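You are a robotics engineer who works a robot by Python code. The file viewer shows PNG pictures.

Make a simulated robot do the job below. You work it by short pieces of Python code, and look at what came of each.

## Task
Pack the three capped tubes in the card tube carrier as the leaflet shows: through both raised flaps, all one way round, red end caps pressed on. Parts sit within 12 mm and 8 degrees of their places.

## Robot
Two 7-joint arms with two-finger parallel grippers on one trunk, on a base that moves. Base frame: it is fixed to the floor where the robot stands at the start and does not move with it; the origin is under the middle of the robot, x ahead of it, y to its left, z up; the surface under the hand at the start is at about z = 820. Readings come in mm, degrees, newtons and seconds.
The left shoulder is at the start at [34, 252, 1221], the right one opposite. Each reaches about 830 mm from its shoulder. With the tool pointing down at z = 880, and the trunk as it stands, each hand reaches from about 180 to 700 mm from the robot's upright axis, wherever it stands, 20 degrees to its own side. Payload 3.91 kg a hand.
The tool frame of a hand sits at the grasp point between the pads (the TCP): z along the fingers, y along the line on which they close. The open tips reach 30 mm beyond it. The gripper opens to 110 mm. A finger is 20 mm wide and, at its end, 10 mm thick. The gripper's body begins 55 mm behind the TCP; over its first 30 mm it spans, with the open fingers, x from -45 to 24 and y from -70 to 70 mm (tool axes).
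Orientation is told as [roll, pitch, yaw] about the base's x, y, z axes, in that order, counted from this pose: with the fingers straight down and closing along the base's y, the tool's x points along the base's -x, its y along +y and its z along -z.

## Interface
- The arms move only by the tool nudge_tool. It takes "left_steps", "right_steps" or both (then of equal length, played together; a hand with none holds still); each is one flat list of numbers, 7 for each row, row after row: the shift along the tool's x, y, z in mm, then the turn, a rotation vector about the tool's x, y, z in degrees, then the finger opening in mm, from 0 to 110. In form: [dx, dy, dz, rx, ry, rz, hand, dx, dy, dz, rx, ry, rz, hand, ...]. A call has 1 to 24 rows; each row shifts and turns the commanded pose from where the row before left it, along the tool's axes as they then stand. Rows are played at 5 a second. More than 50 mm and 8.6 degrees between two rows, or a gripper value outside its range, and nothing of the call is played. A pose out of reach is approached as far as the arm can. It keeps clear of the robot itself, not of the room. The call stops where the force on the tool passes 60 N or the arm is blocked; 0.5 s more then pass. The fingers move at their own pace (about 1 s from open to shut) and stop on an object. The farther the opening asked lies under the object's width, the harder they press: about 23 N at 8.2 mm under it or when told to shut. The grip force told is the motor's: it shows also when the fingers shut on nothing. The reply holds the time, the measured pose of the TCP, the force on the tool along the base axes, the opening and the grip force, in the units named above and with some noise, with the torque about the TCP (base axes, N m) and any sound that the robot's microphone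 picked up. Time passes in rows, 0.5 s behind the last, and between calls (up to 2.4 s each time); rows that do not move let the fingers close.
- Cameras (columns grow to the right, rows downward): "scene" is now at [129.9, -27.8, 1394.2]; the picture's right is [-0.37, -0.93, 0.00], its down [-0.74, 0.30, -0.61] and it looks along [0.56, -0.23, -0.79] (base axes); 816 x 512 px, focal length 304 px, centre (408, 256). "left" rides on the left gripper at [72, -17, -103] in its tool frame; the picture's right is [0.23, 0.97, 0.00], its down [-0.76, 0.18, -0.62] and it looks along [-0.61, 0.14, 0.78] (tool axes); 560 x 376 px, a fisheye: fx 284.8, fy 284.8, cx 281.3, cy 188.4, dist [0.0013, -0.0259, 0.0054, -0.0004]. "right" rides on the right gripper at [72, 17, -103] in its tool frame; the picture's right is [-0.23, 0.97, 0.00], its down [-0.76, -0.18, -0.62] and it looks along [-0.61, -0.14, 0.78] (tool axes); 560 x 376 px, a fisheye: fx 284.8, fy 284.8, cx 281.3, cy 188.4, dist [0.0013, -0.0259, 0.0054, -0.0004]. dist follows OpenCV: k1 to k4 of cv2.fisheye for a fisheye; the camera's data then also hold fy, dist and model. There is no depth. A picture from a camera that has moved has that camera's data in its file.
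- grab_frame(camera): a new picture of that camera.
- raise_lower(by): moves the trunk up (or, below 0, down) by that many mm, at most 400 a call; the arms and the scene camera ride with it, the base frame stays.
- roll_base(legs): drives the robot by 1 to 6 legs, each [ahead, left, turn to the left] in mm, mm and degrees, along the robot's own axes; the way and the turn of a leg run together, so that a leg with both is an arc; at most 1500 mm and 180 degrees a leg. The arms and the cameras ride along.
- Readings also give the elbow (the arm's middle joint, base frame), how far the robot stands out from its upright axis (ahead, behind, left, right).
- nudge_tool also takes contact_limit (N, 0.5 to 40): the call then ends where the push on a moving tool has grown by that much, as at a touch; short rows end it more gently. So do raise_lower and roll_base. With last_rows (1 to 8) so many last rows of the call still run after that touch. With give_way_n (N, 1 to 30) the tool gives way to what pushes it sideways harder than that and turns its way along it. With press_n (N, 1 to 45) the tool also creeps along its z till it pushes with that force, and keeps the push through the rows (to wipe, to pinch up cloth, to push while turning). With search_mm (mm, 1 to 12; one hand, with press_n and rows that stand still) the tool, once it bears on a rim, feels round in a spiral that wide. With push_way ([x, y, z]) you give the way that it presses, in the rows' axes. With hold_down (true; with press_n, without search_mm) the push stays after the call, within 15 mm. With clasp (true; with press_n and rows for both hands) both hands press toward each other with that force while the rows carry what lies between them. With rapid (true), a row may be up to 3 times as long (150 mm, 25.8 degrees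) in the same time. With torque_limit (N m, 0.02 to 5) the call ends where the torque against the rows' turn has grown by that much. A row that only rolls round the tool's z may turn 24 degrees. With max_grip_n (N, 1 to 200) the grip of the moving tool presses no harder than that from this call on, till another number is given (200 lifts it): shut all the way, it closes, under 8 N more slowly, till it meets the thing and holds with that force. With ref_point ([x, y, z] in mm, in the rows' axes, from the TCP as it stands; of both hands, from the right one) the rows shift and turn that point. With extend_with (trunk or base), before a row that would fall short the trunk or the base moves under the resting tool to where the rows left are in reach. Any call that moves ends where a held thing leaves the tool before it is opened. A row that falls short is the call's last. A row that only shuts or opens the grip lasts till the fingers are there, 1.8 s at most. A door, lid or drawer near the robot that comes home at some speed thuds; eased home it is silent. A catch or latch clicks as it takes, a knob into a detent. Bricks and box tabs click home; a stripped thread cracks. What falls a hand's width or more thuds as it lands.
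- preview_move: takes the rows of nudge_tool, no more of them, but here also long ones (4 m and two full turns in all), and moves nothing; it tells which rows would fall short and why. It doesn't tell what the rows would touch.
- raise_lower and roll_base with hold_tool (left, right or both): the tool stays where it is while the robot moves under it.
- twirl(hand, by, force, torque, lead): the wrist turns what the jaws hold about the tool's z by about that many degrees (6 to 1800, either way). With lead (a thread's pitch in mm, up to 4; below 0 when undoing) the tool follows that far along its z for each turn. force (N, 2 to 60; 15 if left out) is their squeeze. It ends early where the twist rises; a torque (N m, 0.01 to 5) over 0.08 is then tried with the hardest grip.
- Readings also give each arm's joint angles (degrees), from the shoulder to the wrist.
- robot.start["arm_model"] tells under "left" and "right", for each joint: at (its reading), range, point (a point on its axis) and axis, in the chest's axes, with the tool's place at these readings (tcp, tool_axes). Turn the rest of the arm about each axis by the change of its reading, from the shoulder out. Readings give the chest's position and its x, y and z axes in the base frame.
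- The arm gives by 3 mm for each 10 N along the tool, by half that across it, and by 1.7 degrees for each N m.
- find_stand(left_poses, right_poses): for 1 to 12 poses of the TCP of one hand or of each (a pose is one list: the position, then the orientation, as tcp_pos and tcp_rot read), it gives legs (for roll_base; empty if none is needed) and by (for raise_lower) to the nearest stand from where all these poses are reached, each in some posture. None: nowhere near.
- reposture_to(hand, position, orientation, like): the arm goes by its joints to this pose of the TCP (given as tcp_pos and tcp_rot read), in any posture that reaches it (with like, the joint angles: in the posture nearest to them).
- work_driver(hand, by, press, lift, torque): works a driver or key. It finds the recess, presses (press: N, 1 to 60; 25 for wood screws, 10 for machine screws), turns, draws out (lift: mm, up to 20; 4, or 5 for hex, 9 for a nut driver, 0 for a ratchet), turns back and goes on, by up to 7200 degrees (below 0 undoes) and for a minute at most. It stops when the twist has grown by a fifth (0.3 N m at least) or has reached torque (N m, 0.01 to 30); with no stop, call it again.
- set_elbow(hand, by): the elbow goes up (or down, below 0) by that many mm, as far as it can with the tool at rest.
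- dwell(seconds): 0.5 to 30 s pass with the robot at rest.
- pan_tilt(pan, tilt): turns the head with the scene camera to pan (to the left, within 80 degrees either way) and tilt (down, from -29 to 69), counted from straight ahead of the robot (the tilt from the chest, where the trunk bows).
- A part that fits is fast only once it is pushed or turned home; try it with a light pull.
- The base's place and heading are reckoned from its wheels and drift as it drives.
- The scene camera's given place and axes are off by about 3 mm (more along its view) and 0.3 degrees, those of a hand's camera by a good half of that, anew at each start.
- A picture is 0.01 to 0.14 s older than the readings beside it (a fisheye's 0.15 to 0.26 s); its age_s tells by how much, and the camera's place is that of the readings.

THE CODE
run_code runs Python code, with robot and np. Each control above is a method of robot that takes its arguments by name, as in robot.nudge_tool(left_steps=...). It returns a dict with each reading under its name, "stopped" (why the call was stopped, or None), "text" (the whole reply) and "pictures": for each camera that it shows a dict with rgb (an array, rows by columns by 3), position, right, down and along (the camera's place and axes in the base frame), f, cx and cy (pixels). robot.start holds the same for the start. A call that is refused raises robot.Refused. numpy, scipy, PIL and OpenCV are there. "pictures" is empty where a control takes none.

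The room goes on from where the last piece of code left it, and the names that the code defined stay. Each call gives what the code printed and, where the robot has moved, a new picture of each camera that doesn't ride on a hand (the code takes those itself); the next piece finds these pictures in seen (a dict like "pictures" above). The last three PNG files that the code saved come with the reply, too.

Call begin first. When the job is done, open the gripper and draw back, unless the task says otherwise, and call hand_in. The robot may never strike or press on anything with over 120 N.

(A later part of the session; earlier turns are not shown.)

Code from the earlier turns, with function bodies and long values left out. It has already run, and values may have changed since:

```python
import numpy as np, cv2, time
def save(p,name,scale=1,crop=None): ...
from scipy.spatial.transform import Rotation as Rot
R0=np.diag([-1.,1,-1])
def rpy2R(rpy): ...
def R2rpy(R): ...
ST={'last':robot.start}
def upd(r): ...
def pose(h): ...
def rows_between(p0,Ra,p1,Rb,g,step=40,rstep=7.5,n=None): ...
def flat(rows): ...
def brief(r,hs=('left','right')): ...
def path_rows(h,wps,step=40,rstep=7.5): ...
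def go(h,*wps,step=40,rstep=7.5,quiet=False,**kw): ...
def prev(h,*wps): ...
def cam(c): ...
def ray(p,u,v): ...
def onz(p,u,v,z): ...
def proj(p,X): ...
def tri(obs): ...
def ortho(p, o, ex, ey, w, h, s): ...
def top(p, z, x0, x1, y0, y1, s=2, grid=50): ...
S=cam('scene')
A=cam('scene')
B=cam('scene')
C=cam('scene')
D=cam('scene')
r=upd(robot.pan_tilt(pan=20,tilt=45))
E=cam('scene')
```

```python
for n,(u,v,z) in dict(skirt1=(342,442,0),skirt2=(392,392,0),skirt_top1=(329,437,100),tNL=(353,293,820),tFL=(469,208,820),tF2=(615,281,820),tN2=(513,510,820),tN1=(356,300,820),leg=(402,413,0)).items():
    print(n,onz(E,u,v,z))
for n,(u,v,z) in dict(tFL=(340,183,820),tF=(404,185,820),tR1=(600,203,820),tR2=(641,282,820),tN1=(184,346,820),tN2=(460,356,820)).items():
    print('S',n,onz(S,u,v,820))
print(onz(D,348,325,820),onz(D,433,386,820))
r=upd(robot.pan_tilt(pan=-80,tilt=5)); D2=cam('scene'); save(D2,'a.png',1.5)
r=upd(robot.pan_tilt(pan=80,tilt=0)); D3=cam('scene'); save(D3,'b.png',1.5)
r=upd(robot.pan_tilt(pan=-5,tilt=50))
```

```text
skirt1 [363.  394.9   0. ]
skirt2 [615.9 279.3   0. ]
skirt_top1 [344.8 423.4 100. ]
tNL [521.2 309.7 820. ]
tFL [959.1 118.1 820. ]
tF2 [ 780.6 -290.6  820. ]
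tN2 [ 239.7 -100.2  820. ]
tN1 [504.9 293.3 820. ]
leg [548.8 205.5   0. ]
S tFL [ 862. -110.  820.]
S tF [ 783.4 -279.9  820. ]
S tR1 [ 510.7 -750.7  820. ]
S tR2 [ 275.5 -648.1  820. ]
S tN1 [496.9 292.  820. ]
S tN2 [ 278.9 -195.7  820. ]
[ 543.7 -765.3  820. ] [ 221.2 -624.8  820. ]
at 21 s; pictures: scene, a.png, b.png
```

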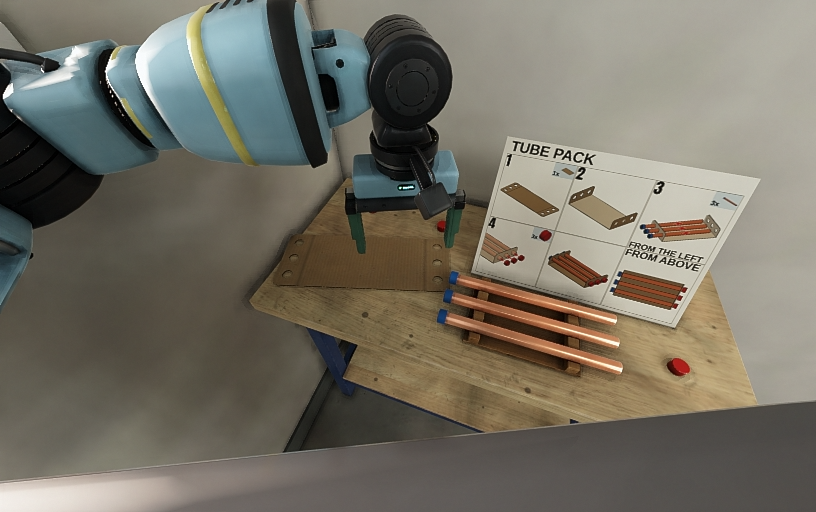

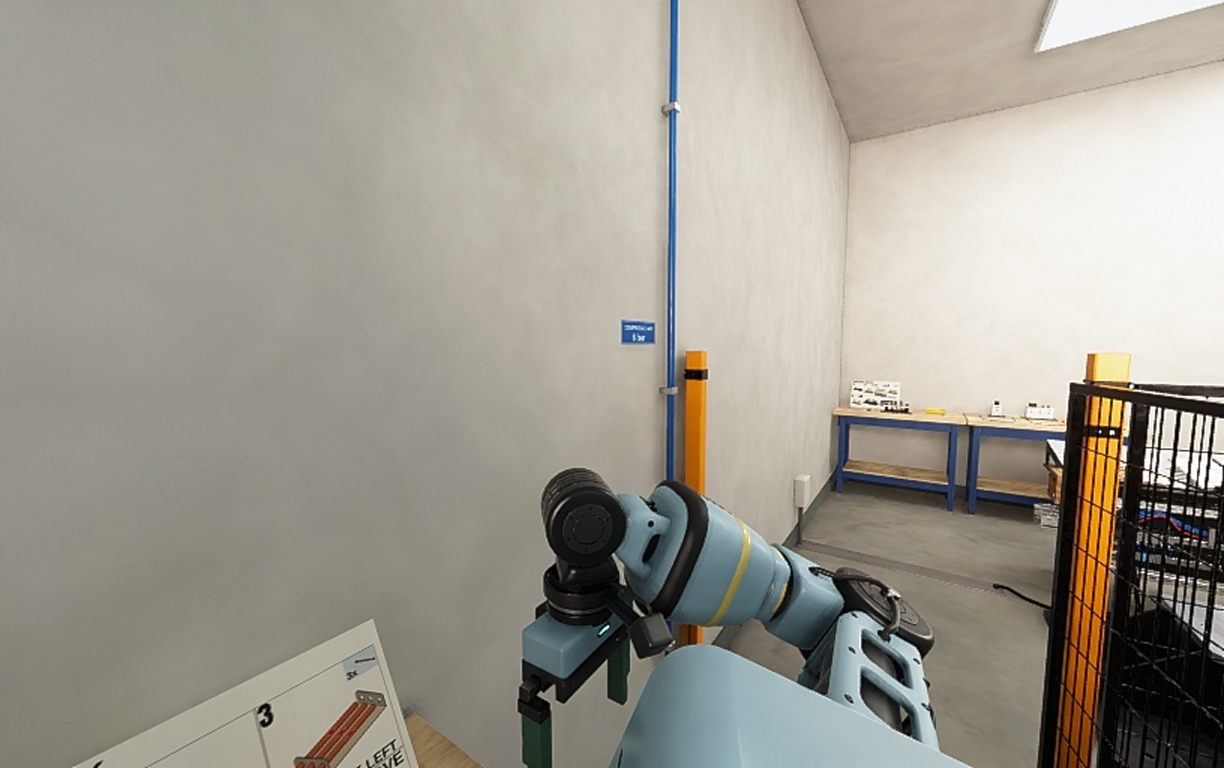

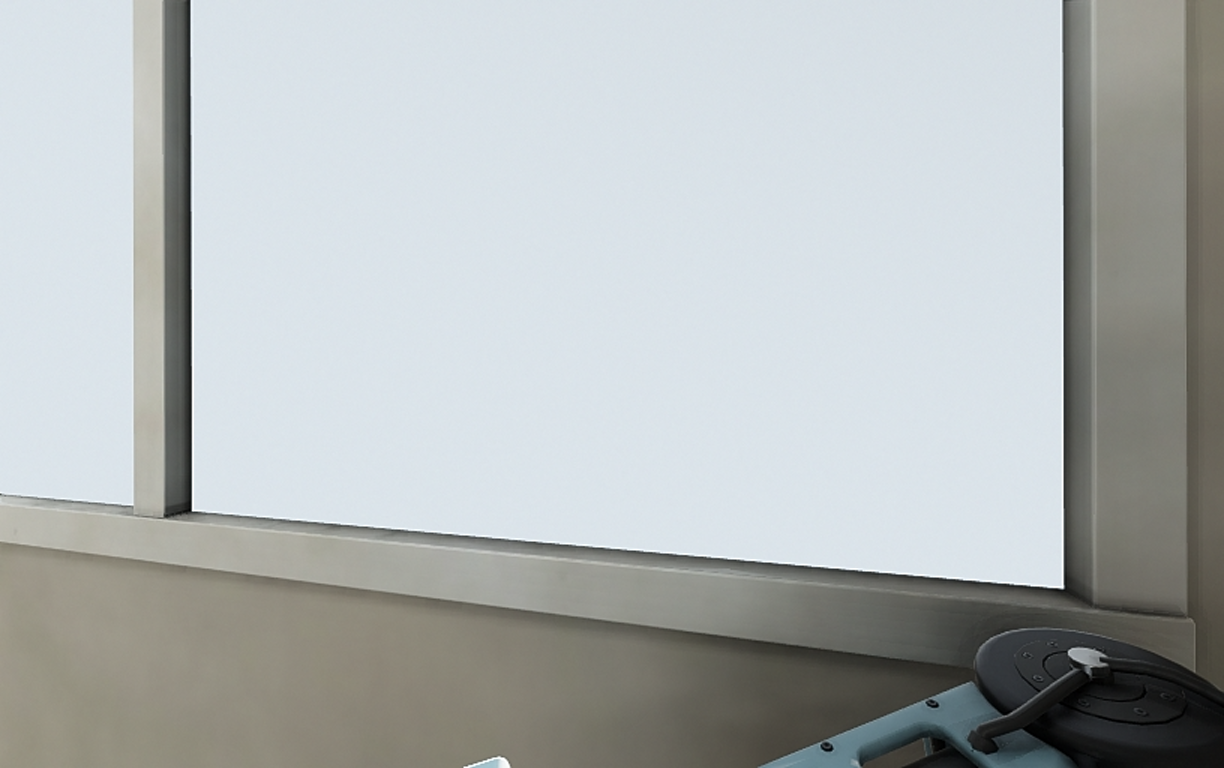

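```python
from scipy.optimize import least_squares
AM=robot.start['arm_model']
def rod(a,t):
    a=a/np.linalg.norm(a);K=np.array([[0,-a[2],a[1]],[a[2],0,-a[0]],[-a[1],a[0],0]]);return np.eye(3)+np.sin(t)*K+(1-np.cos(t))*K@K
AMn={h:{k:np.array(v,float) for k,v in AM[h].items()} for h in AM}
def chest():
    r=ST['last']; return np.array(r['chest position'],float),np.array(r['chest axes'],float).T
def fk(h,q,ch=None,full=False):
    m=AMn[h]; c,C=ch if ch is not None else chest()
    R=C.copy();t=c.copy();pts=[];axs=[]
    for i in range(7):
        pts.append(R@m['point'][i]+t); axs.append(R@m['axis'][i])
        Ri=rod(m['axis'][i],np.radians(q[i]-m['at'][i])); ti=m['point'][i]-Ri@m['point'][i]
        t=R@ti+t;R=R@Ri
    P=R@m['tcp']+t; RR=R@m['tool_axes'].T
    if full: return P,RR,np.array(pts),np.array(axs)
    return P,RR,np.array(pts)
def ik(h,P,R,q0,ch=None,it=60):
    q=np.array(q0,float);lo,hi=AMn[h]['range'].T
    for k in range(it):
        p,Rr,pts,axs=fk(h,q,ch,True)
        e=np.r_[(P-p)/300,Rot.from_matrix(R@Rr.T).as_rotvec()]
        if np.linalg.norm(e)<1e-3: return q,True
        J=np.vstack([np.cross(axs,p-pts).T/300,axs.T])
        dq=J.T@np.linalg.solve(J@J.T+1e-3*np.eye(6),e)
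        fr=~(((q<=lo+2.01)&(dq<0))|((q>=hi-2.01)&(dq>0)))
        if not fr.all():
            J=J*fr; dq=J.T@np.linalg.solve(J@J.T+1e-3*np.eye(6),e)
        dq=np.degrees(dq); dq*=min(1,25/np.abs(dq).max()) if np.abs(dq).max()>0 else 1
        q=np.clip(q+dq,lo+2,hi-2)
    return q,False
TF={'ang':-24.0,'o':np.array([0.,0,0])}
def Rz(a): return Rot.from_euler('z',a,degrees=True).as_matrix()
def T2B(p): return Rz(TF['ang'])@np.array(p,float)+TF['o']
def B2T(p): return (np.array(p,float)-TF['o'])@Rz(TF['ang'])
def Q(h): return np.array(ST['last'][h+'_joint angles'],float)
for h in ('left','right'):
    P,R,pts=fk(h,Q(h)); print(h,P,R2rpy(R),pose(h)[0],pts[3],ST['last'][h+'_elbow']); print(B2T(pts))
def sols(h,P,R,ch=None,n=40,seed=0):
    rng=np.random.default_rng(seed);lo,hi=AMn[h]['range'].T;out=[]
    for i in range(n):
        q,ok=ik(h,np.array(P,float),R,rng.uniform(lo+10,hi-10),ch)
        if ok: out.append(q)
    return out
t=time.time()
ss=sols('left',T2B([450,280,950]),rpy2R([0,0,0]))
for q in sorted(ss,key=lambda q:q[0]): print(q,B2T(fk('left',q)[2][3]))
print(time.time()-t)
```

```text
left [ 427.4  -23.7 1104.9] [0.1 0.4 0.1] [ 428.   -22.6 1105. ] [ 361.7  277.  1281.8] [361.5, 274.2, 1282.2]
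[[ -42.6  179.8 1220.6]
 [ -71.1  243.8 1220.6]
 [  10.7  298.1 1238.7]
 [ 217.8  400.1 1281.8]
 [ 293.7  331.2 1289.7]
 [ 401.5  152.4 1294.9]
 [ 401.1  152.3 1239.9]]
right [ 178.5 -480.6 1123.3] [  0.3   0.2 -22.9] [ 177.4 -480.1 1123. ] [ -86.5 -560.9 1176.8] [-85.8, -563.4, 1175.6]
[[ 105.4 -152.7 1220.6]
 [ 133.9 -216.7 1220.6]
 [ 130.5 -315.  1203.5]
 [ 149.1 -547.6 1176.8]
 [ 229.3 -505.  1224.9]
 [ 359.1 -367.3 1313.4]
 [ 359.  -367.1 1258.4]]
[  73.1   10.5  -52.3   80.2 -129.8  109.6 -128.7] [ 176.5  395.1 1054.9]
[  73.3   10.7  -52.6   80.2   50.6 -109.4   51.5] [ 176.6  396.1 1055.9]
[  77.5   13.5  -59.8   80.3   57.5 -105.1   54.8] [ 178.4  412.2 1075.5]
[ 84.3  16.5 -70.7  80.2  66.9 -98.2  58.4] [ 182.2  430.2 1107.6]
[  89.1   17.8  -78.1   80.2 -107.2   93.4 -119.8] [ 185.1  438.4 1130.5]
[ 89.5  17.8 -78.7  80.2  73.3 -93.   60.3] [ 185.4  438.9 1132.4]
[ 98.4  18.5 -92.3  80.3  83.5 -84.   62.2] [ 191.5  445.4 1175.4]
[ 106.1   17.4 -104.1   80.2  -87.6   76.1 -117.5] [ 197.6  442.3 1212.8]
[ 123.7    8.  -133.1   80.2  118.8  -55.8   56.3] [ 214.3  398.1 1300.8]
[ 125.1    6.6 -135.9   80.2  -58.    53.9 -125.1] [ 216.   390.7 1308.2]
[ 126.9    4.6 -139.4   80.2  126.4  -51.5   52.9] [ 218.   380.7 1317.2]
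[ 128.3    2.9 -142.4   80.2  130.4  -49.6   51. ] [ 219.8  371.6 1324.2]
1.6201674938201904
at 21 s; pictures: none, as the robot has not moved
```

```python
def show_elb():
    r=ST['last']; print('elbows(T) L',B2T(r['left_elbow']),'R',B2T(r['right_elbow']),'qL',r['left_joint angles'],'qR',r['right_joint angles'],'base',r['robot x, y, heading'],'chest',r['chest position'])
go('right',([330,-330,1060],[0,0,-24])); show_elb()
r=upd(robot.roll_base(legs=[[-49,-110,0]])); brief(r); show_elb(); print(r['text'])
R1=cam('right'); save(R1,'r.png',2)
```

```text
t=23.0 stopped=None
 right pos [327.7, -330.9, 1061.4] rot [-0.2, -0.1, -23.9] F [-0.9, -0.1, -0.4] T [0.01, 0.0, -0.03] w 110.0 gf 0.0
elbows(T) L [ 213.8  398.5 1285.5] R [ 352.4 -465.6 1255.9] qL [115.7, 9.4, -90.4, 91.9, 100.7, -91.0, 82.5] qR [-52.6, 103.6, 71.3, 133.7, 95.5, -88.7, 80.3] base [1.2, -0.1, 0.1] chest [10.5, -0.1, 1231.1]
t=24.8 stopped=None
 left pos [378.7, -135.6, 1105.1] rot [0.0, 0.4, 0.0] F [-0.3, -0.3, -0.5] T [-0.01, 0.0, 0.02] w 110.2 gf 0.0
 right pos [279.6, -440.4, 1063.0] rot [-0.2, -0.2, -23.8] F [0.2, -0.2, 0.1] T [0.0, 0.01, -0.01] w 110.0 gf 0.0
elbows(T) L [ 219.1  275.7 1286.4] R [ 353.3 -589.1 1255.7] qL [115.7, 9.4, -90.5, 91.9, 100.6, -91.0, 82.5] qR [-52.6, 103.6, 71.3, 133.7, 95.5, -88.6, 80.3] base [-48.1, -111.9, -0.2] chest [-37.0, -111.2, 1231.7]
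t: 24.8
left_tcp_pos: [378.7, -135.6, 1105.1]
left_tcp_rot: [0.0, 0.4, 0.0]
left_wrist_force: [-0.3, -0.3, -0.5]
left_ft_torque: [-0.01, 0.0, 0.02]
left_grip_width: 110.2
left_grip_force: 0.0
left_joint angles: [115.7, 9.4, -90.5, 91.9, 100.6, -91.0, 82.5]
left_elbow: [312.3, 162.8, 1286.4]
right_tcp_pos: [279.6, -440.4, 1063.0]
right_tcp_rot: [-0.2, -0.2, -23.8]
right_wrist_force: [0.2, -0.2, 0.1]
right_ft_torque: [0.0, 0.01, -0.01]
right_grip_width: 110.0
right_grip_force: 0.0
right_joint angles: [-52.6, 103.6, 71.3, 133.7, 95.5, -88.6, 80.3]
right_elbow: [83.1, -681.9, 1255.7]
trunk travel left (down, up): [-479.0, 35.0]
robot x, y, heading: [-48.1, -111.9, -0.2]
stands out: [473.0, 280.0, 332.0, 637.0]
chest position: [-37.0, -111.2, 1231.7]
chest axes: [[0.9642, 0.0004, -0.2653], [-0.0006, 1.0, -0.0009], [0.2653, 0.0011, 0.9642]]
head pan, tilt: [-4.8, 50.0]
stops so far: 1
at 25 s; pictures: scene, r.png
```

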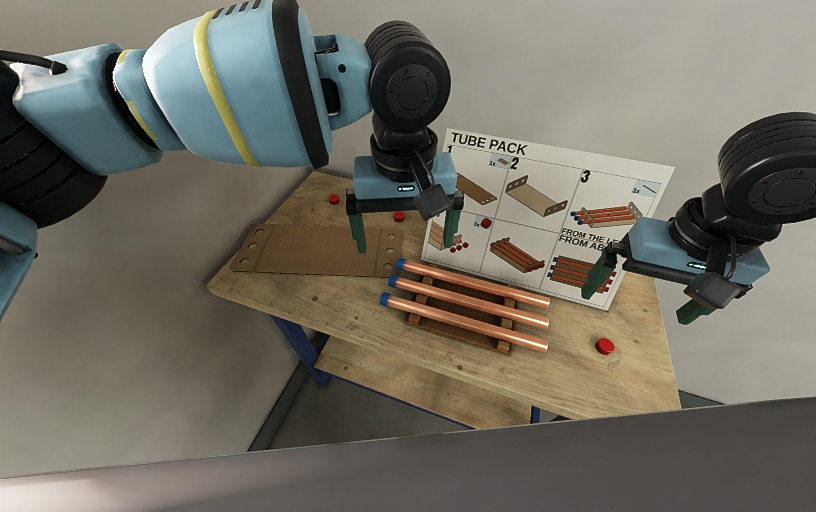

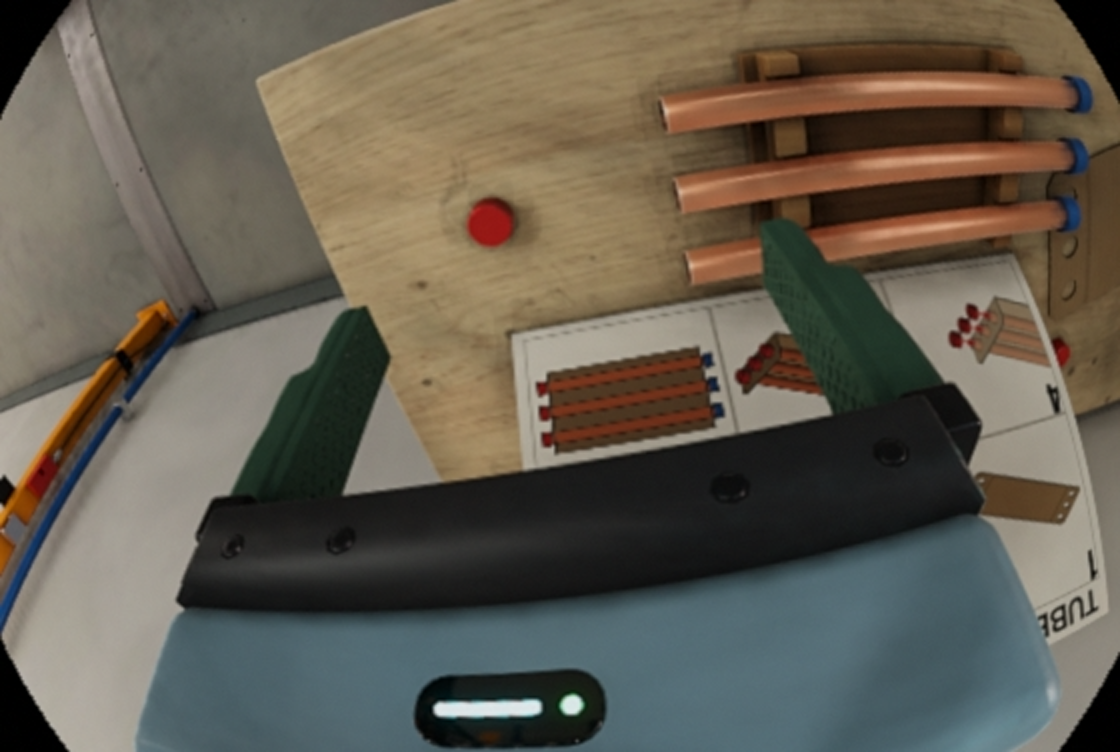

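```python
S2=seen['scene']
for a,b in [((407,111),(447,128)),((620,116),(675,167)),((404,251),(421,262)),((585,257),(608,310))]:
    X,e=tri([(S,*a),(S2,*b)]); print(B2T(X),e)
def RT(yaw=0,pitch=0,roll=0):
    # table-frame orientation; pitch<0 tilts fingers ahead
    return Rz(TF['ang']+yaw)@Rot.from_euler('y',pitch,degrees=True).as_matrix()@Rot.from_euler('x',roll,degrees=True).as_matrix()@R0
print(RT(0,-40)[:,2])
prev('right',(T2B([470,-200,1040]),RT(0,-38)))
```

```text
[ 719.1   48.9 1094.2] [0.2, 0.2]
[ 723.5 -367.3 1089.8] [0.7, 0.7]
[586.7  52.3 814.7] [0.9, 0.9]
[ 565.5 -361.9  843.5] [0.7, 0.8]
[ 0.6 -0.3 -0.8]
every row is in reach
at 25 s; pictures: scene
```

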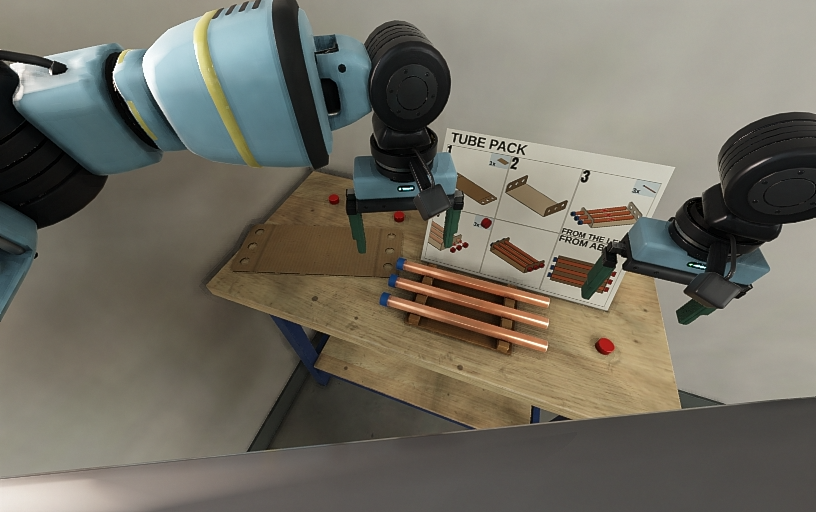

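```python
go('right',(T2B([510,-200,1060]),RT(0,-36))); show_elb()
R2=cam('right'); save(R2,'r.png',2)
ey=T2B([582,0,820])-T2B([721,0,1092]); Lh=np.linalg.norm(ey)
save(ortho(R2,T2B([721,55,1092]),T2B([0,-1,0]),ey/Lh,430,Lh,3),'o.png')
```

```text
t=26.2 stopped=None
 right pos [384.5, -389.8, 1059.8] rot [-0.1, -36.1, -24.2] F [0.7, -0.6, -0.5] T [-0.01, 0.0, 0.01] w 110.0 gf 0.1
elbows(T) L [ 215.   274.7 1287.4] R [ 418.4 -493.  1306.6] qL [115.7, 9.4, -90.7, 91.8, 100.8, -90.8, 82.3] qR [-48.4, 125.8, 56.9, 134.9, 57.3, -80.9, 108.8] base [-48.2, -112.4, -0.2] chest [-38.6, -113.1, 1230.2]
at 26 s; pictures: scene, r.png, o.png
```

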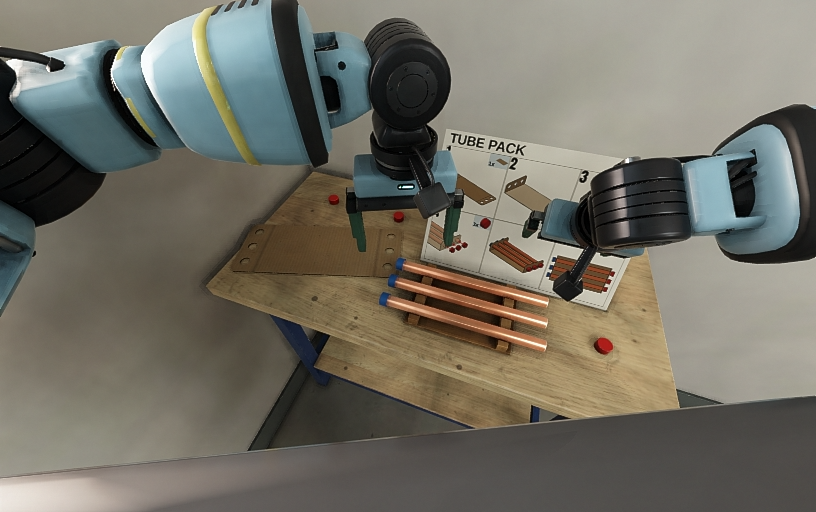

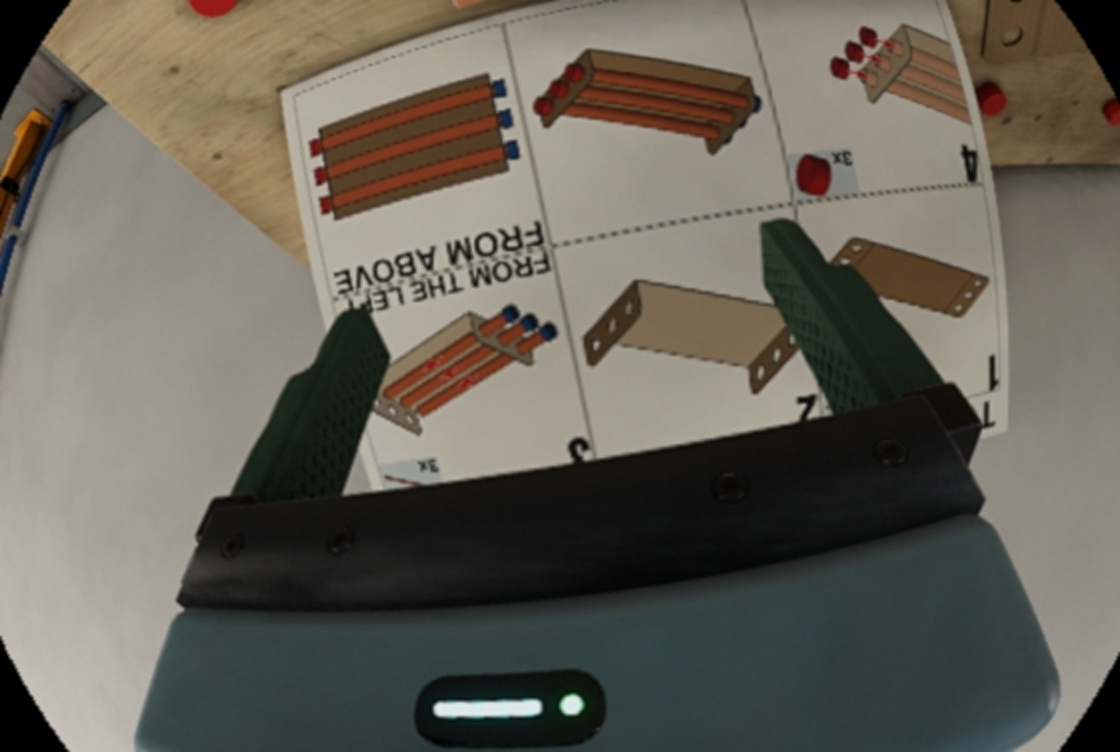

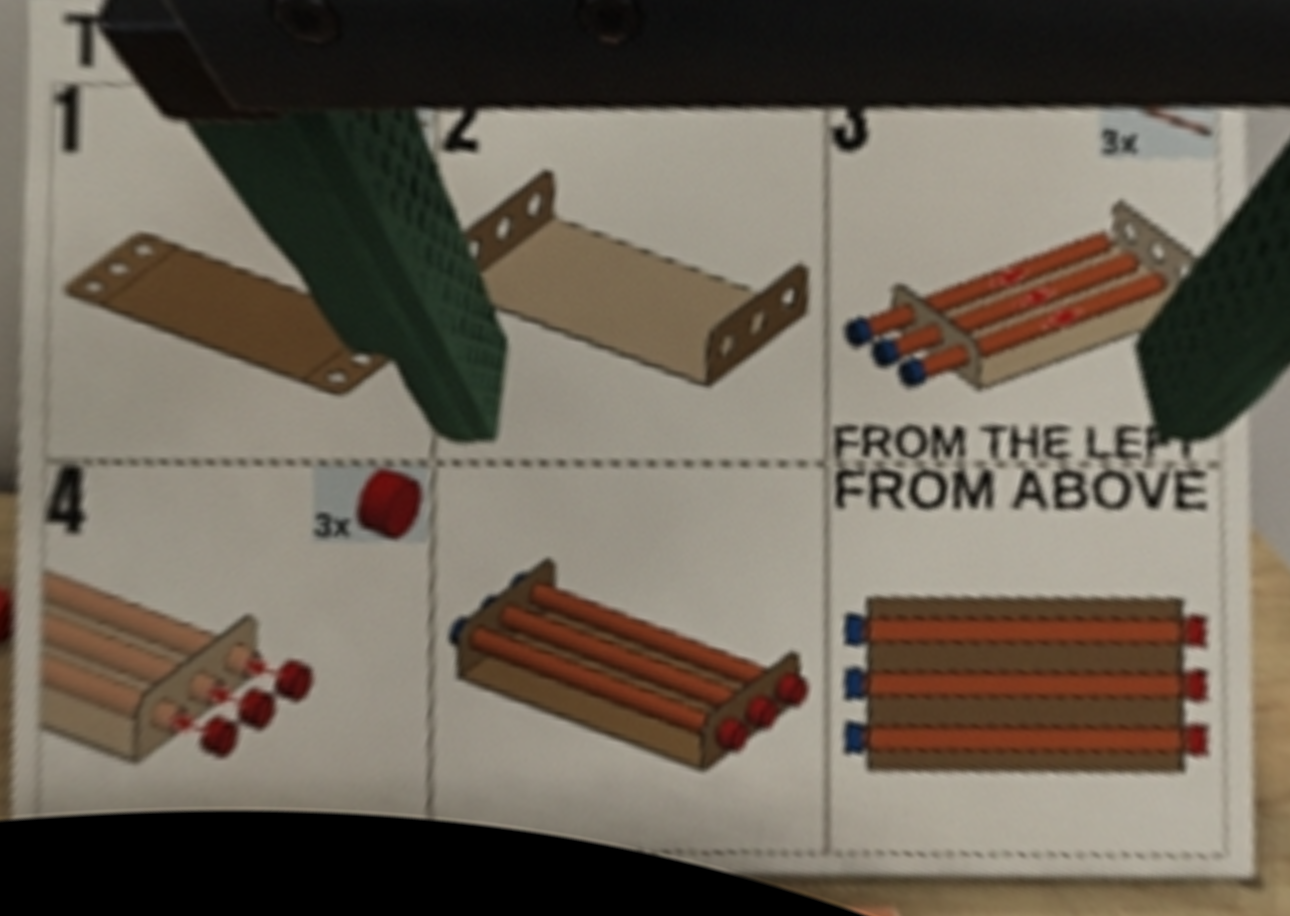

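```python
go('right',(T2B([470,-290,960]),RT(0,0))); show_elb()
R3=cam('right'); save(R3,'r.png',2)
prev('left',(T2B([480,150,1000]),RT(16,0)))
go('left',(T2B([480,150,1000]),RT(16,0))); show_elb()
L1=cam('left'); save(L1,'l.png',2)
```

```text
t=27.7 stopped=None
 right pos [311.0, -460.9, 957.8] rot [0.3, 0.4, -23.7] F [1.0, -0.4, -0.4] T [0.01, 0.03, 0.01] w 110.0 gf 0.2
elbows(T) L [ 216.6  276.1 1283. ] R [ 381.7 -565.  1263.9] qL [116.1, 9.5, -90.1, 92.1, 100.7, -91.4, 82.8] qR [-48.2, 110.4, 44.9, 124.9, 86.0, -67.9, 76.2] base [-48.3, -112.4, -0.2] chest [-36.0, -113.2, 1230.0]
every row is in reach
t=29.1 stopped=None
 left pos [502.1, -57.0, 998.5] rot [-0.2, 0.2, -8.2] F [0.4, 0.2, 1.3] T [-0.01, 0.02, -0.03] w 110.2 gf 0.0
elbows(T) L [ 209.9  296.6 1216.8] R [ 378.2 -563.4 1267. ] qL [104.7, 12.9, -95.4, 70.4, 91.4, -84.6, 49.2] qR [-48.7, 110.7, 44.7, 124.7, 85.8, -67.7, 76.4] base [-48.2, -112.4, -0.2] chest [-37.3, -113.2, 1230.5]
at 29 s; pictures: scene, r.png, l.png
```

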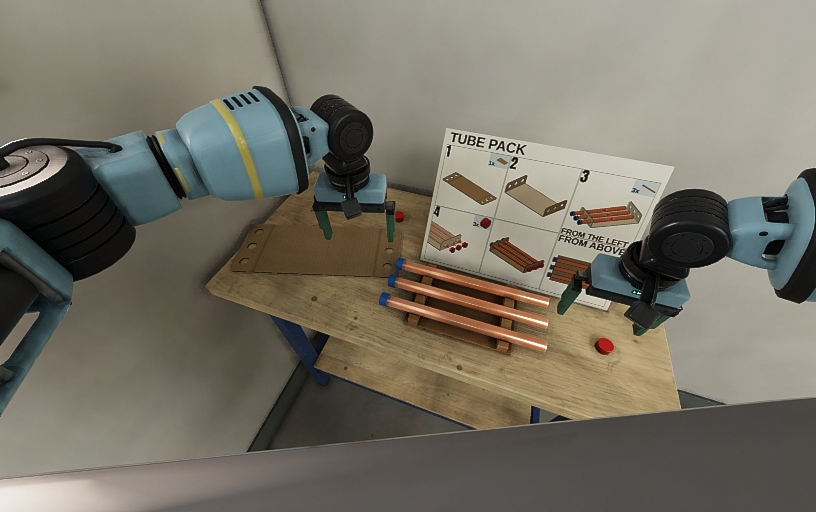

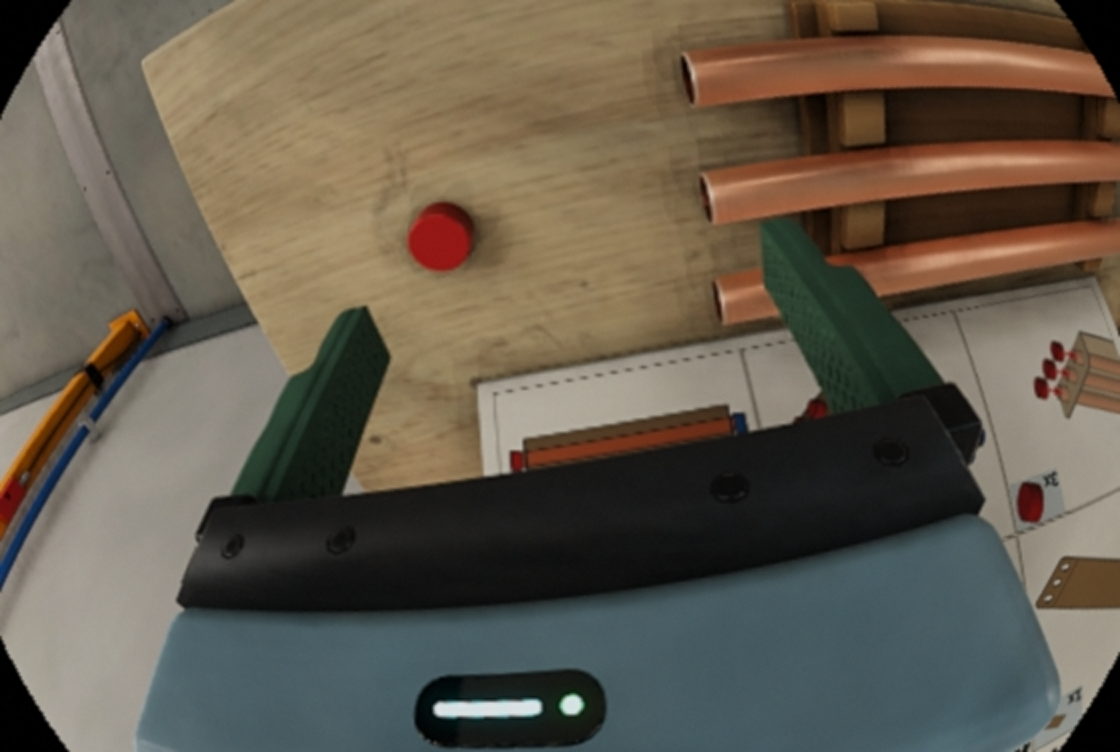

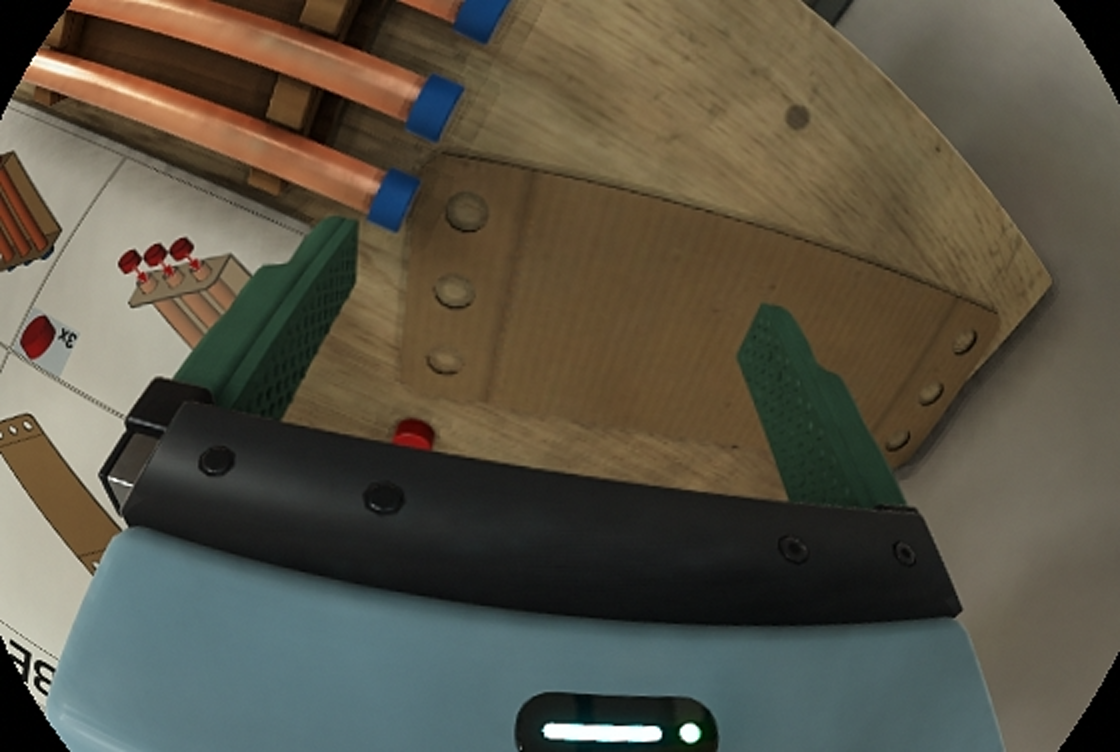

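```python
def topT(p,z,u0,u1,v0,v1,s=2,grid=50):
    im=ortho(p,T2B([u1,v1,z]),Rz(TF['ang'])@[0,-1,0],Rz(TF['ang'])@[-1,0,0],v1-v0,u1-u0,s).copy()
    if grid:
        for x in range(int(np.ceil(u0/grid)*grid),int(u1)+1,grid):
            j=int(round((u1-x)*s)); cv2.putText(im,str(x),(2,j+4),0,0.45,(255,255,0),1)
            for y in range(int(np.ceil(v0/grid)*grid),int(v1)+1,grid):
                cv2.drawMarker(im,(int(round((v1-y)*s)),j),(0,255,255),cv2.MARKER_CROSS,5,1)
        for y in range(int(np.ceil(v0/grid)*grid),int(v1)+1,grid):
            i=int(round((v1-y)*s)); cv2.putText(im,str(y),(i-12,14),0,0.45,(255,255,0),1)
    return im
save(topT(L1,823,300,780,0,550,2.4),'t.png')
for a,b in [((441,243),(490,224)),((688,79),(663,114)),((705,198),(678,195)),((718,302),(688,267))]:
    X,e=tri([(R3,a[0]/2-.25,a[1]/2-.25),(R1,b[0]/2-.25,b[1]/2-.25)]); print(B2T(X),e)
save(topT(R3,850,380,580,-420,-150,5,20),'t2.png')
```

```text
[ 479.1 -344.5  859.4] [1.0, 0.7]
[ 442.2 -234.4  830.6] [2.6, 1.7]
[ 524.1 -223.1  760.2] [1.1, 0.8]
[ 566.6 -228.7  800.8] [0.8, 0.6]
at 29 s; pictures: t.png, t2.png
```

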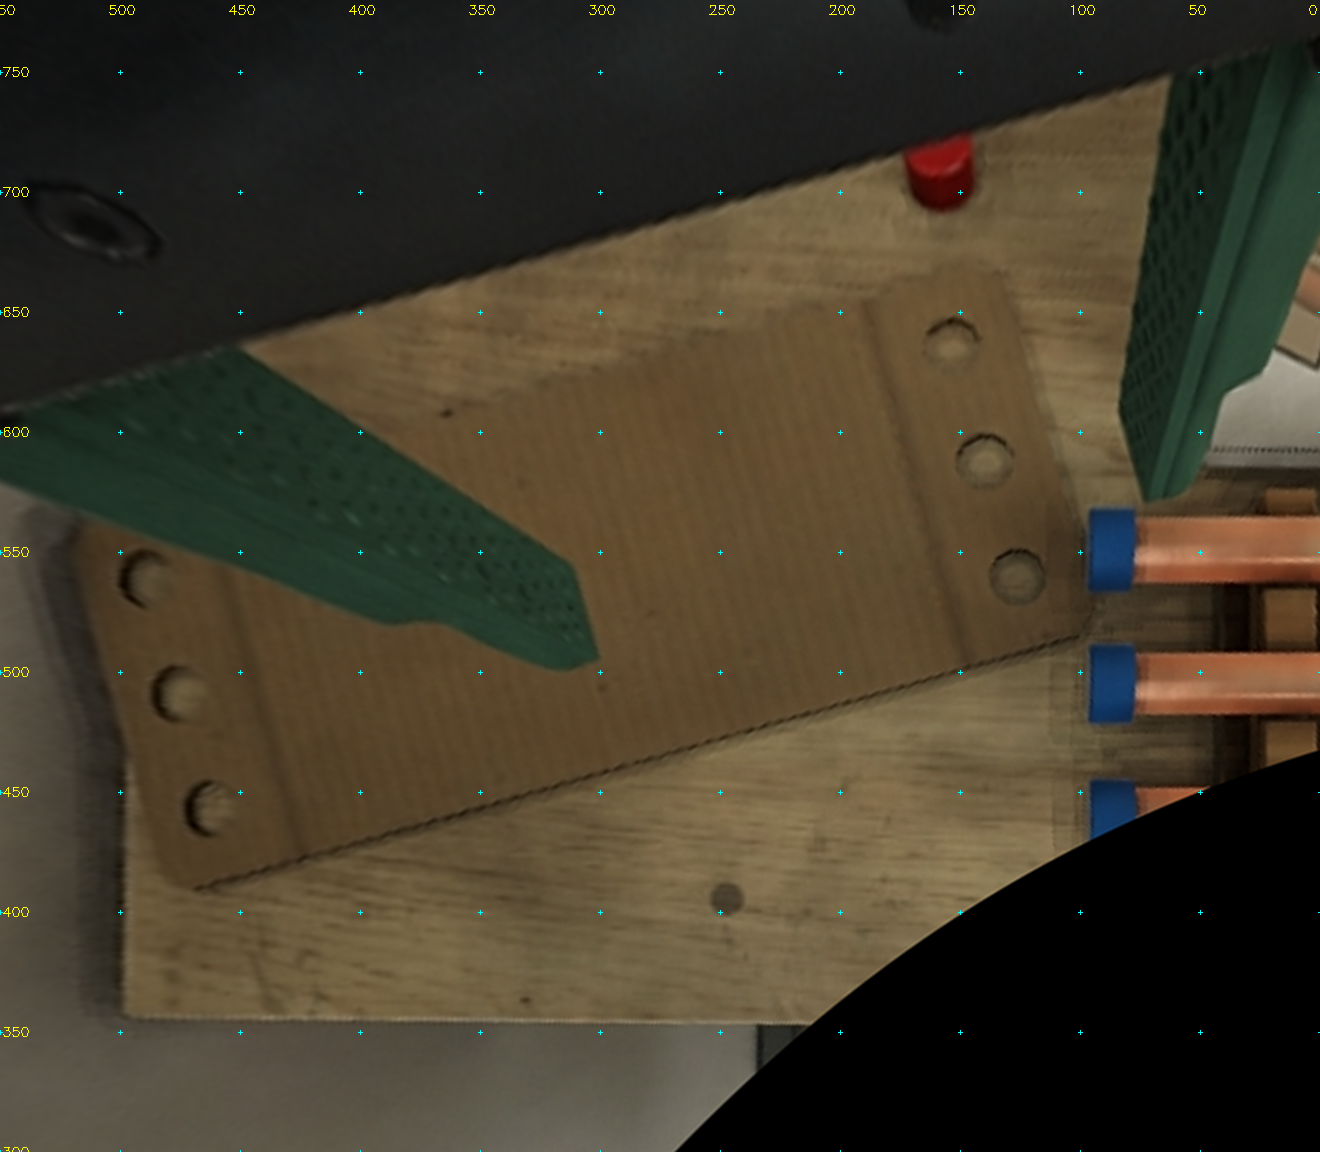

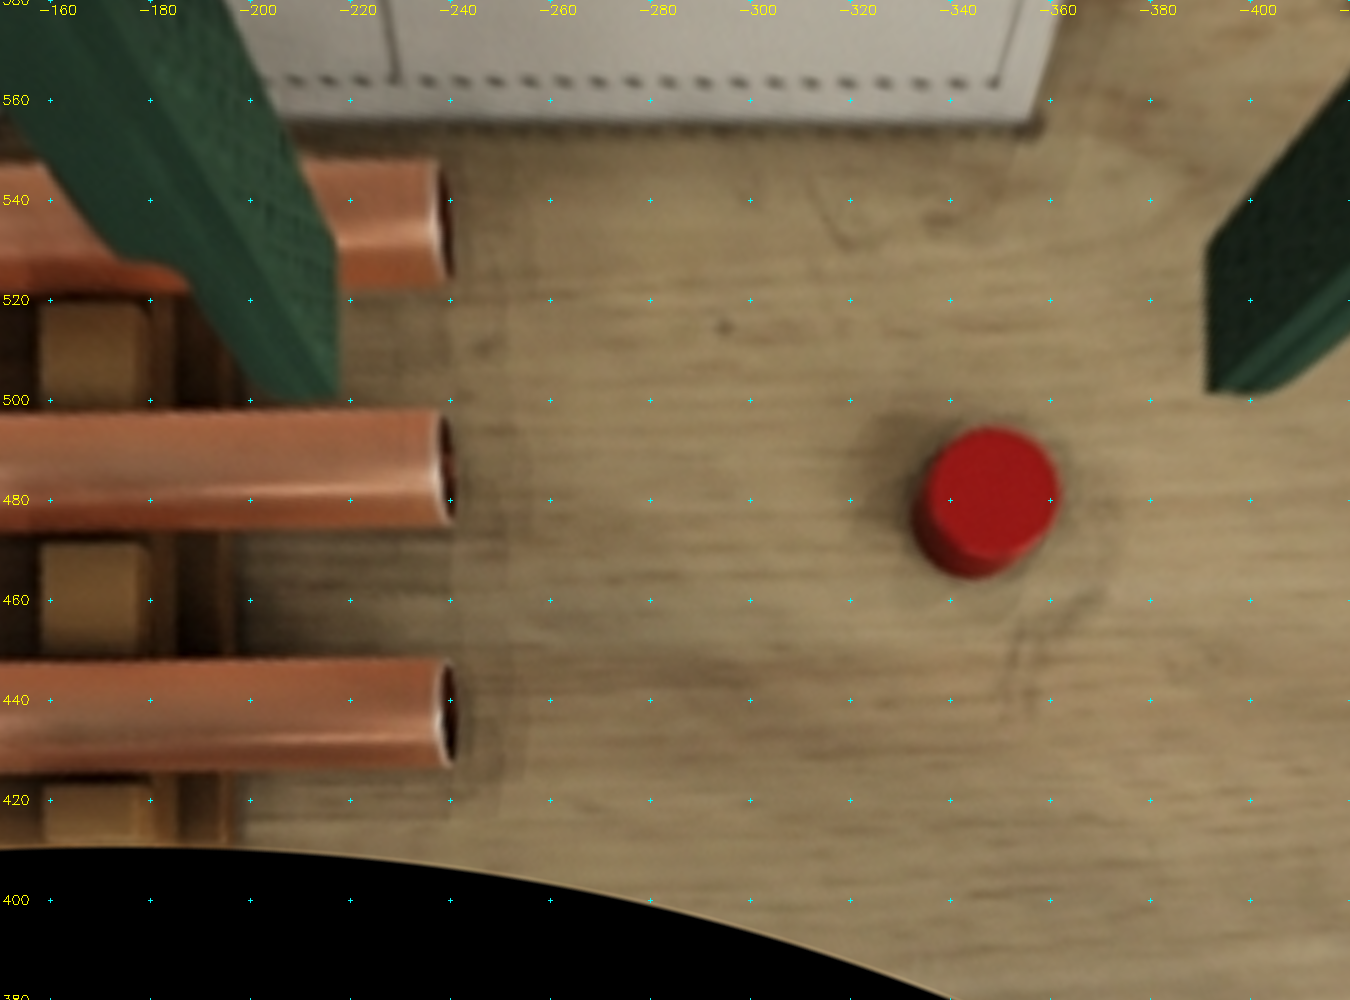

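```python
go('right',(T2B([400,-250,1000]),RT(0,0)))
r=upd(robot.raise_lower(by=-100,hold_tool='both')); brief(r); show_elb(); print(r['chest axes'],r['stands out'])
r=upd(robot.pan_tilt(pan=5,tilt=50))
```

```text
t=30.0 stopped=None
 right pos [264.0, -388.2, 1000.7] rot [0.0, -0.1, -24.1] F [-0.5, 0.2, 0.4] T [-0.01, 0.01, -0.02] w 110.0 gf 0.2
t=32.2 stopped=None
 left pos [502.1, -56.9, 999.6] rot [-0.1, 0.1, -8.1] F [-0.1, 0.7, -0.2] T [-0.04, 0.01, -0.03] w 110.2 gf 0.0
 right pos [264.8, -389.9, 1001.1] rot [0.1, 0.0, -24.1] F [0.1, 0.0, 0.1] T [-0.01, 0.0, 0.01] w 110.0 gf 0.1
elbows(T) L [ 235.1  326.4 1160.9] R [ 391.2 -560.  1199.2] qL [125.9, 16.6, -88.3, 80.7, 96.5, -94.9, 56.4] qR [-20.3, 109.8, 63.4, 143.8, 107.9, -86.9, 94.0] base [-48.3, -112.4, -0.2] chest [1.5, -112.4, 1126.4]
[[0.8788, 0.0005, -0.4772], [-0.0005, 1.0, 0.0], [0.4772, 0.0002, 0.8788]] [600.0, 298.0, 383.0, 623.0]
at 33 s; pictures: scene
```

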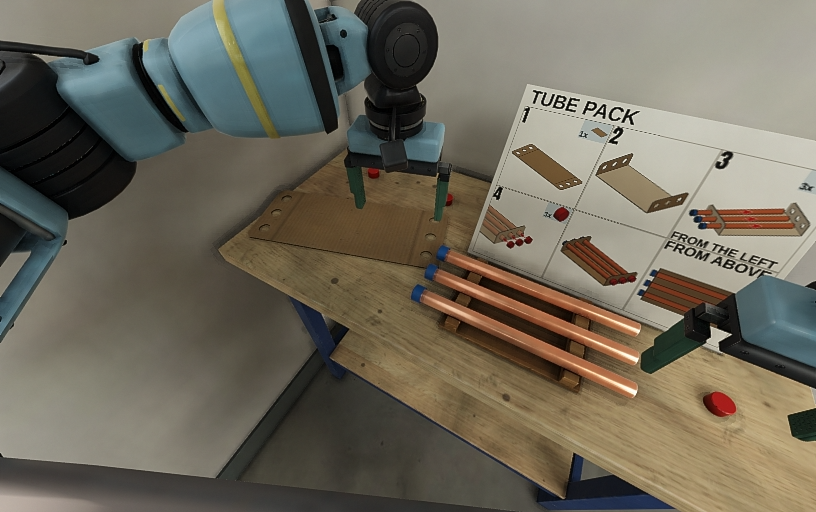

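```python
def sim(h,*wps,q0=None,ch=None,verbose=True):
    q=Q(h) if q0 is None else np.array(q0,float); p,R,_=fk(h,q,ch)
    for w in wps:
        p1=np.array(w[0],float); R1=w[1]
        rv=Rot.from_matrix(R.T@R1).as_rotvec(); n=max(2,int(max(np.linalg.norm(p1-p)/30,np.degrees(np.linalg.norm(rv))/8)))
        okall=True; vmax=-1e9
        for i in range(1,n+1):
            q,ok=ik(h,p+(p1-p)*i/n,R@Rot.from_rotvec(rv*i/n).as_matrix(),q,ch); okall&=ok
            pts=B2T(fk(h,q,ch)[2]); vmax=max(vmax,pts[3][1])
        if verbose: print('ok' if okall else 'FAIL',q,'elbow',pts[3],'wrist',pts[5],'elbow vmax %.0f'%vmax)
        p,R=p1,R1
    return q
sim('left',(T2B([539,307,900]),RT(16)),(T2B([539,307,853]),RT(16)),(T2B([440,290,853]),RT(-45)))
prev('left',(T2B([539,307,900]),RT(16)),(T2B([539,307,853]),RT(16)),(T2B([440,290,853]),RT(-45)))
S3=seen['scene']
print('caps',B2T(onz(S3,373,173,836)),B2T(onz(S3,719,402,836)),B2T(onz(S2,333,198,836)),B2T(onz(S2,399,215,836)))
```

```text
ok [116.9  16.9 -92.3  50.8  90.5 -86.9  25.9] elbow [ 231.6  330.4 1106.4] wrist [ 538.9  307.  1090. ] elbow vmax 341
ok [112.8  15.9 -93.3  48.7  89.1 -82.7  25. ] elbow [ 233.3  325.1 1082.5] wrist [ 539.  307. 1043.] elbow vmax 328
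ok [113.8  34.8 -95.5  86.   86.7 -81.5 -17.4] elbow [ 157.1  404.2 1090. ] wrist [ 440.  290. 1043.] elbow vmax 404
every row is in reach
caps [704.1 354.6 836. ] [ 487.7 -353.6  836. ] [710.4 360.1 836. ] [705.4 154.5 836. ]
at 33 s; pictures: scene
```

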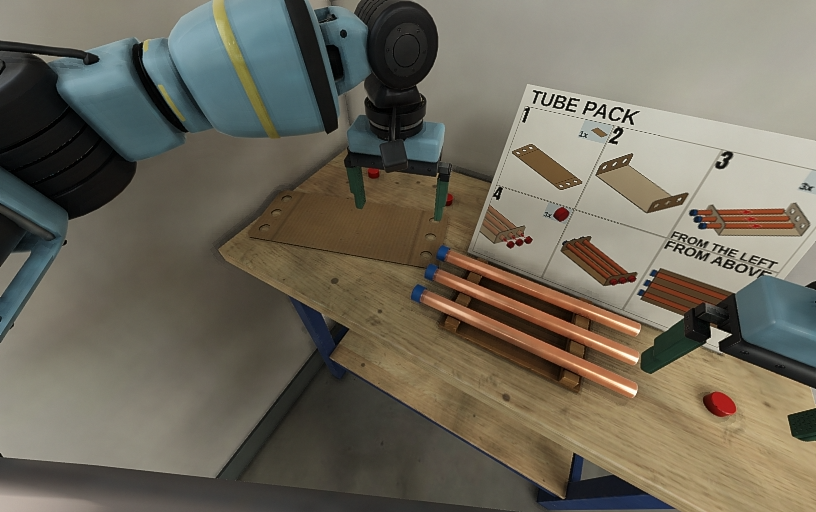

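```python
def Tpose(h):
    p,R=pose(h); return B2T(p),R2rpy(Rz(-TF['ang'])@R)
go('left',(T2B([530,305,920]),RT(16)),step=25); show_elb()
L2=cam('left'); save(L2,'l.png',2); save(topT(L2,823,400,700,80,540,3),'t.png')
go('left',(T2B([530,305,875]),RT(16)),step=15)
r=go('left',(T2B([530,305,845]),RT(16)),step=2,contact_limit=3); print(Tpose('left')); print(r['text'])
```

```text
t=35.4 stopped=None
 left pos [606.5, 61.3, 919.3] rot [-0.2, 0.2, -8.2] F [-1.0, -0.4, -0.4] T [0.02, -0.01, 0.01] w 110.2 gf 0.0
elbows(T) L [ 225.1  344.6 1114.7] R [ 391.2 -560.  1199.2] qL [117.8, 19.3, -89.7, 55.9, 89.6, -89.8, 28.4] qR [-20.3, 109.8, 63.3, 143.7, 107.9, -86.9, 94.0] base [-48.2, -112.4, -0.2] chest [1.6, -112.4, 1126.4]
t=36.3 stopped=None
 left pos [610.7, 64.5, 876.0] rot [0.6, -0.2, -7.5] F [0.4, -0.3, -0.2] T [0.01, 0.02, -0.02] w 110.2 gf 0.1
t=39.7 stopped=stopped in row 14 (left hand): the force on the tool changed by as much as was asked; the commanded pose now lies on the row's line, as far along as the tool got
 left pos [608.7, 63.4, 852.4] rot [-0.1, -0.3, -8.0] F [0.5, -1.0, 0.7] T [0.07, -0.01, 0.04] w 110.2 gf 0.0
(array([530.3, 305.5, 852.4]), array([-0.1, -0.3, 16. ]))
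t: 39.7
left_tcp_pos: [608.7, 63.4, 852.4]
left_tcp_rot: [-0.1, -0.3, -8.0]
left_wrist_force: [0.5, -1.0, 0.7]
left_ft_torque: [0.07, -0.01, 0.04]
left_grip_width: 110.2
left_grip_force: 0.0
left_joint angles: [113.1, 18.7, -92.7, 54.3, 88.3, -82.8, 27.8]
left_elbow: [345.1, 217.1, 1080.1]
right_tcp_pos: [264.7, -389.9, 1001.1]
right_tcp_rot: [0.1, 0.2, -24.0]
right_wrist_force: [0.5, -0.3, -0.1]
right_ft_torque: [0.01, -0.02, 0.0]
right_grip_width: 110.0
right_grip_force: 0.0
right_joint angles: [-19.9, 109.8, 63.7, 143.7, 108.4, -87.2, 94.0]
right_elbow: [133.8, -668.4, 1196.9]
left joints allow a turn about the tool's z of: [200.0, -140.0]
trunk travel left (down, up): [-378.0, 136.0]
robot x, y, heading: [-48.3, -112.4, -0.2]
stands out: [708.0, 299.0, 399.0, 623.0]
chest position: [1.4, -112.6, 1123.6]
chest axes: [[0.877, 0.0005, -0.4804], [-0.0005, 1.0, 0.0], [0.4804, 0.0002, 0.877]]
head pan, tilt: [5.0, 50.0]
stops so far: 1
stopped in row 14 (left hand): the force on the tool changed by as much as was asked; the commanded pose now lies on the row's line, as far along as the tool got
at 40 s; pictures: scene, l.png, t.png
```

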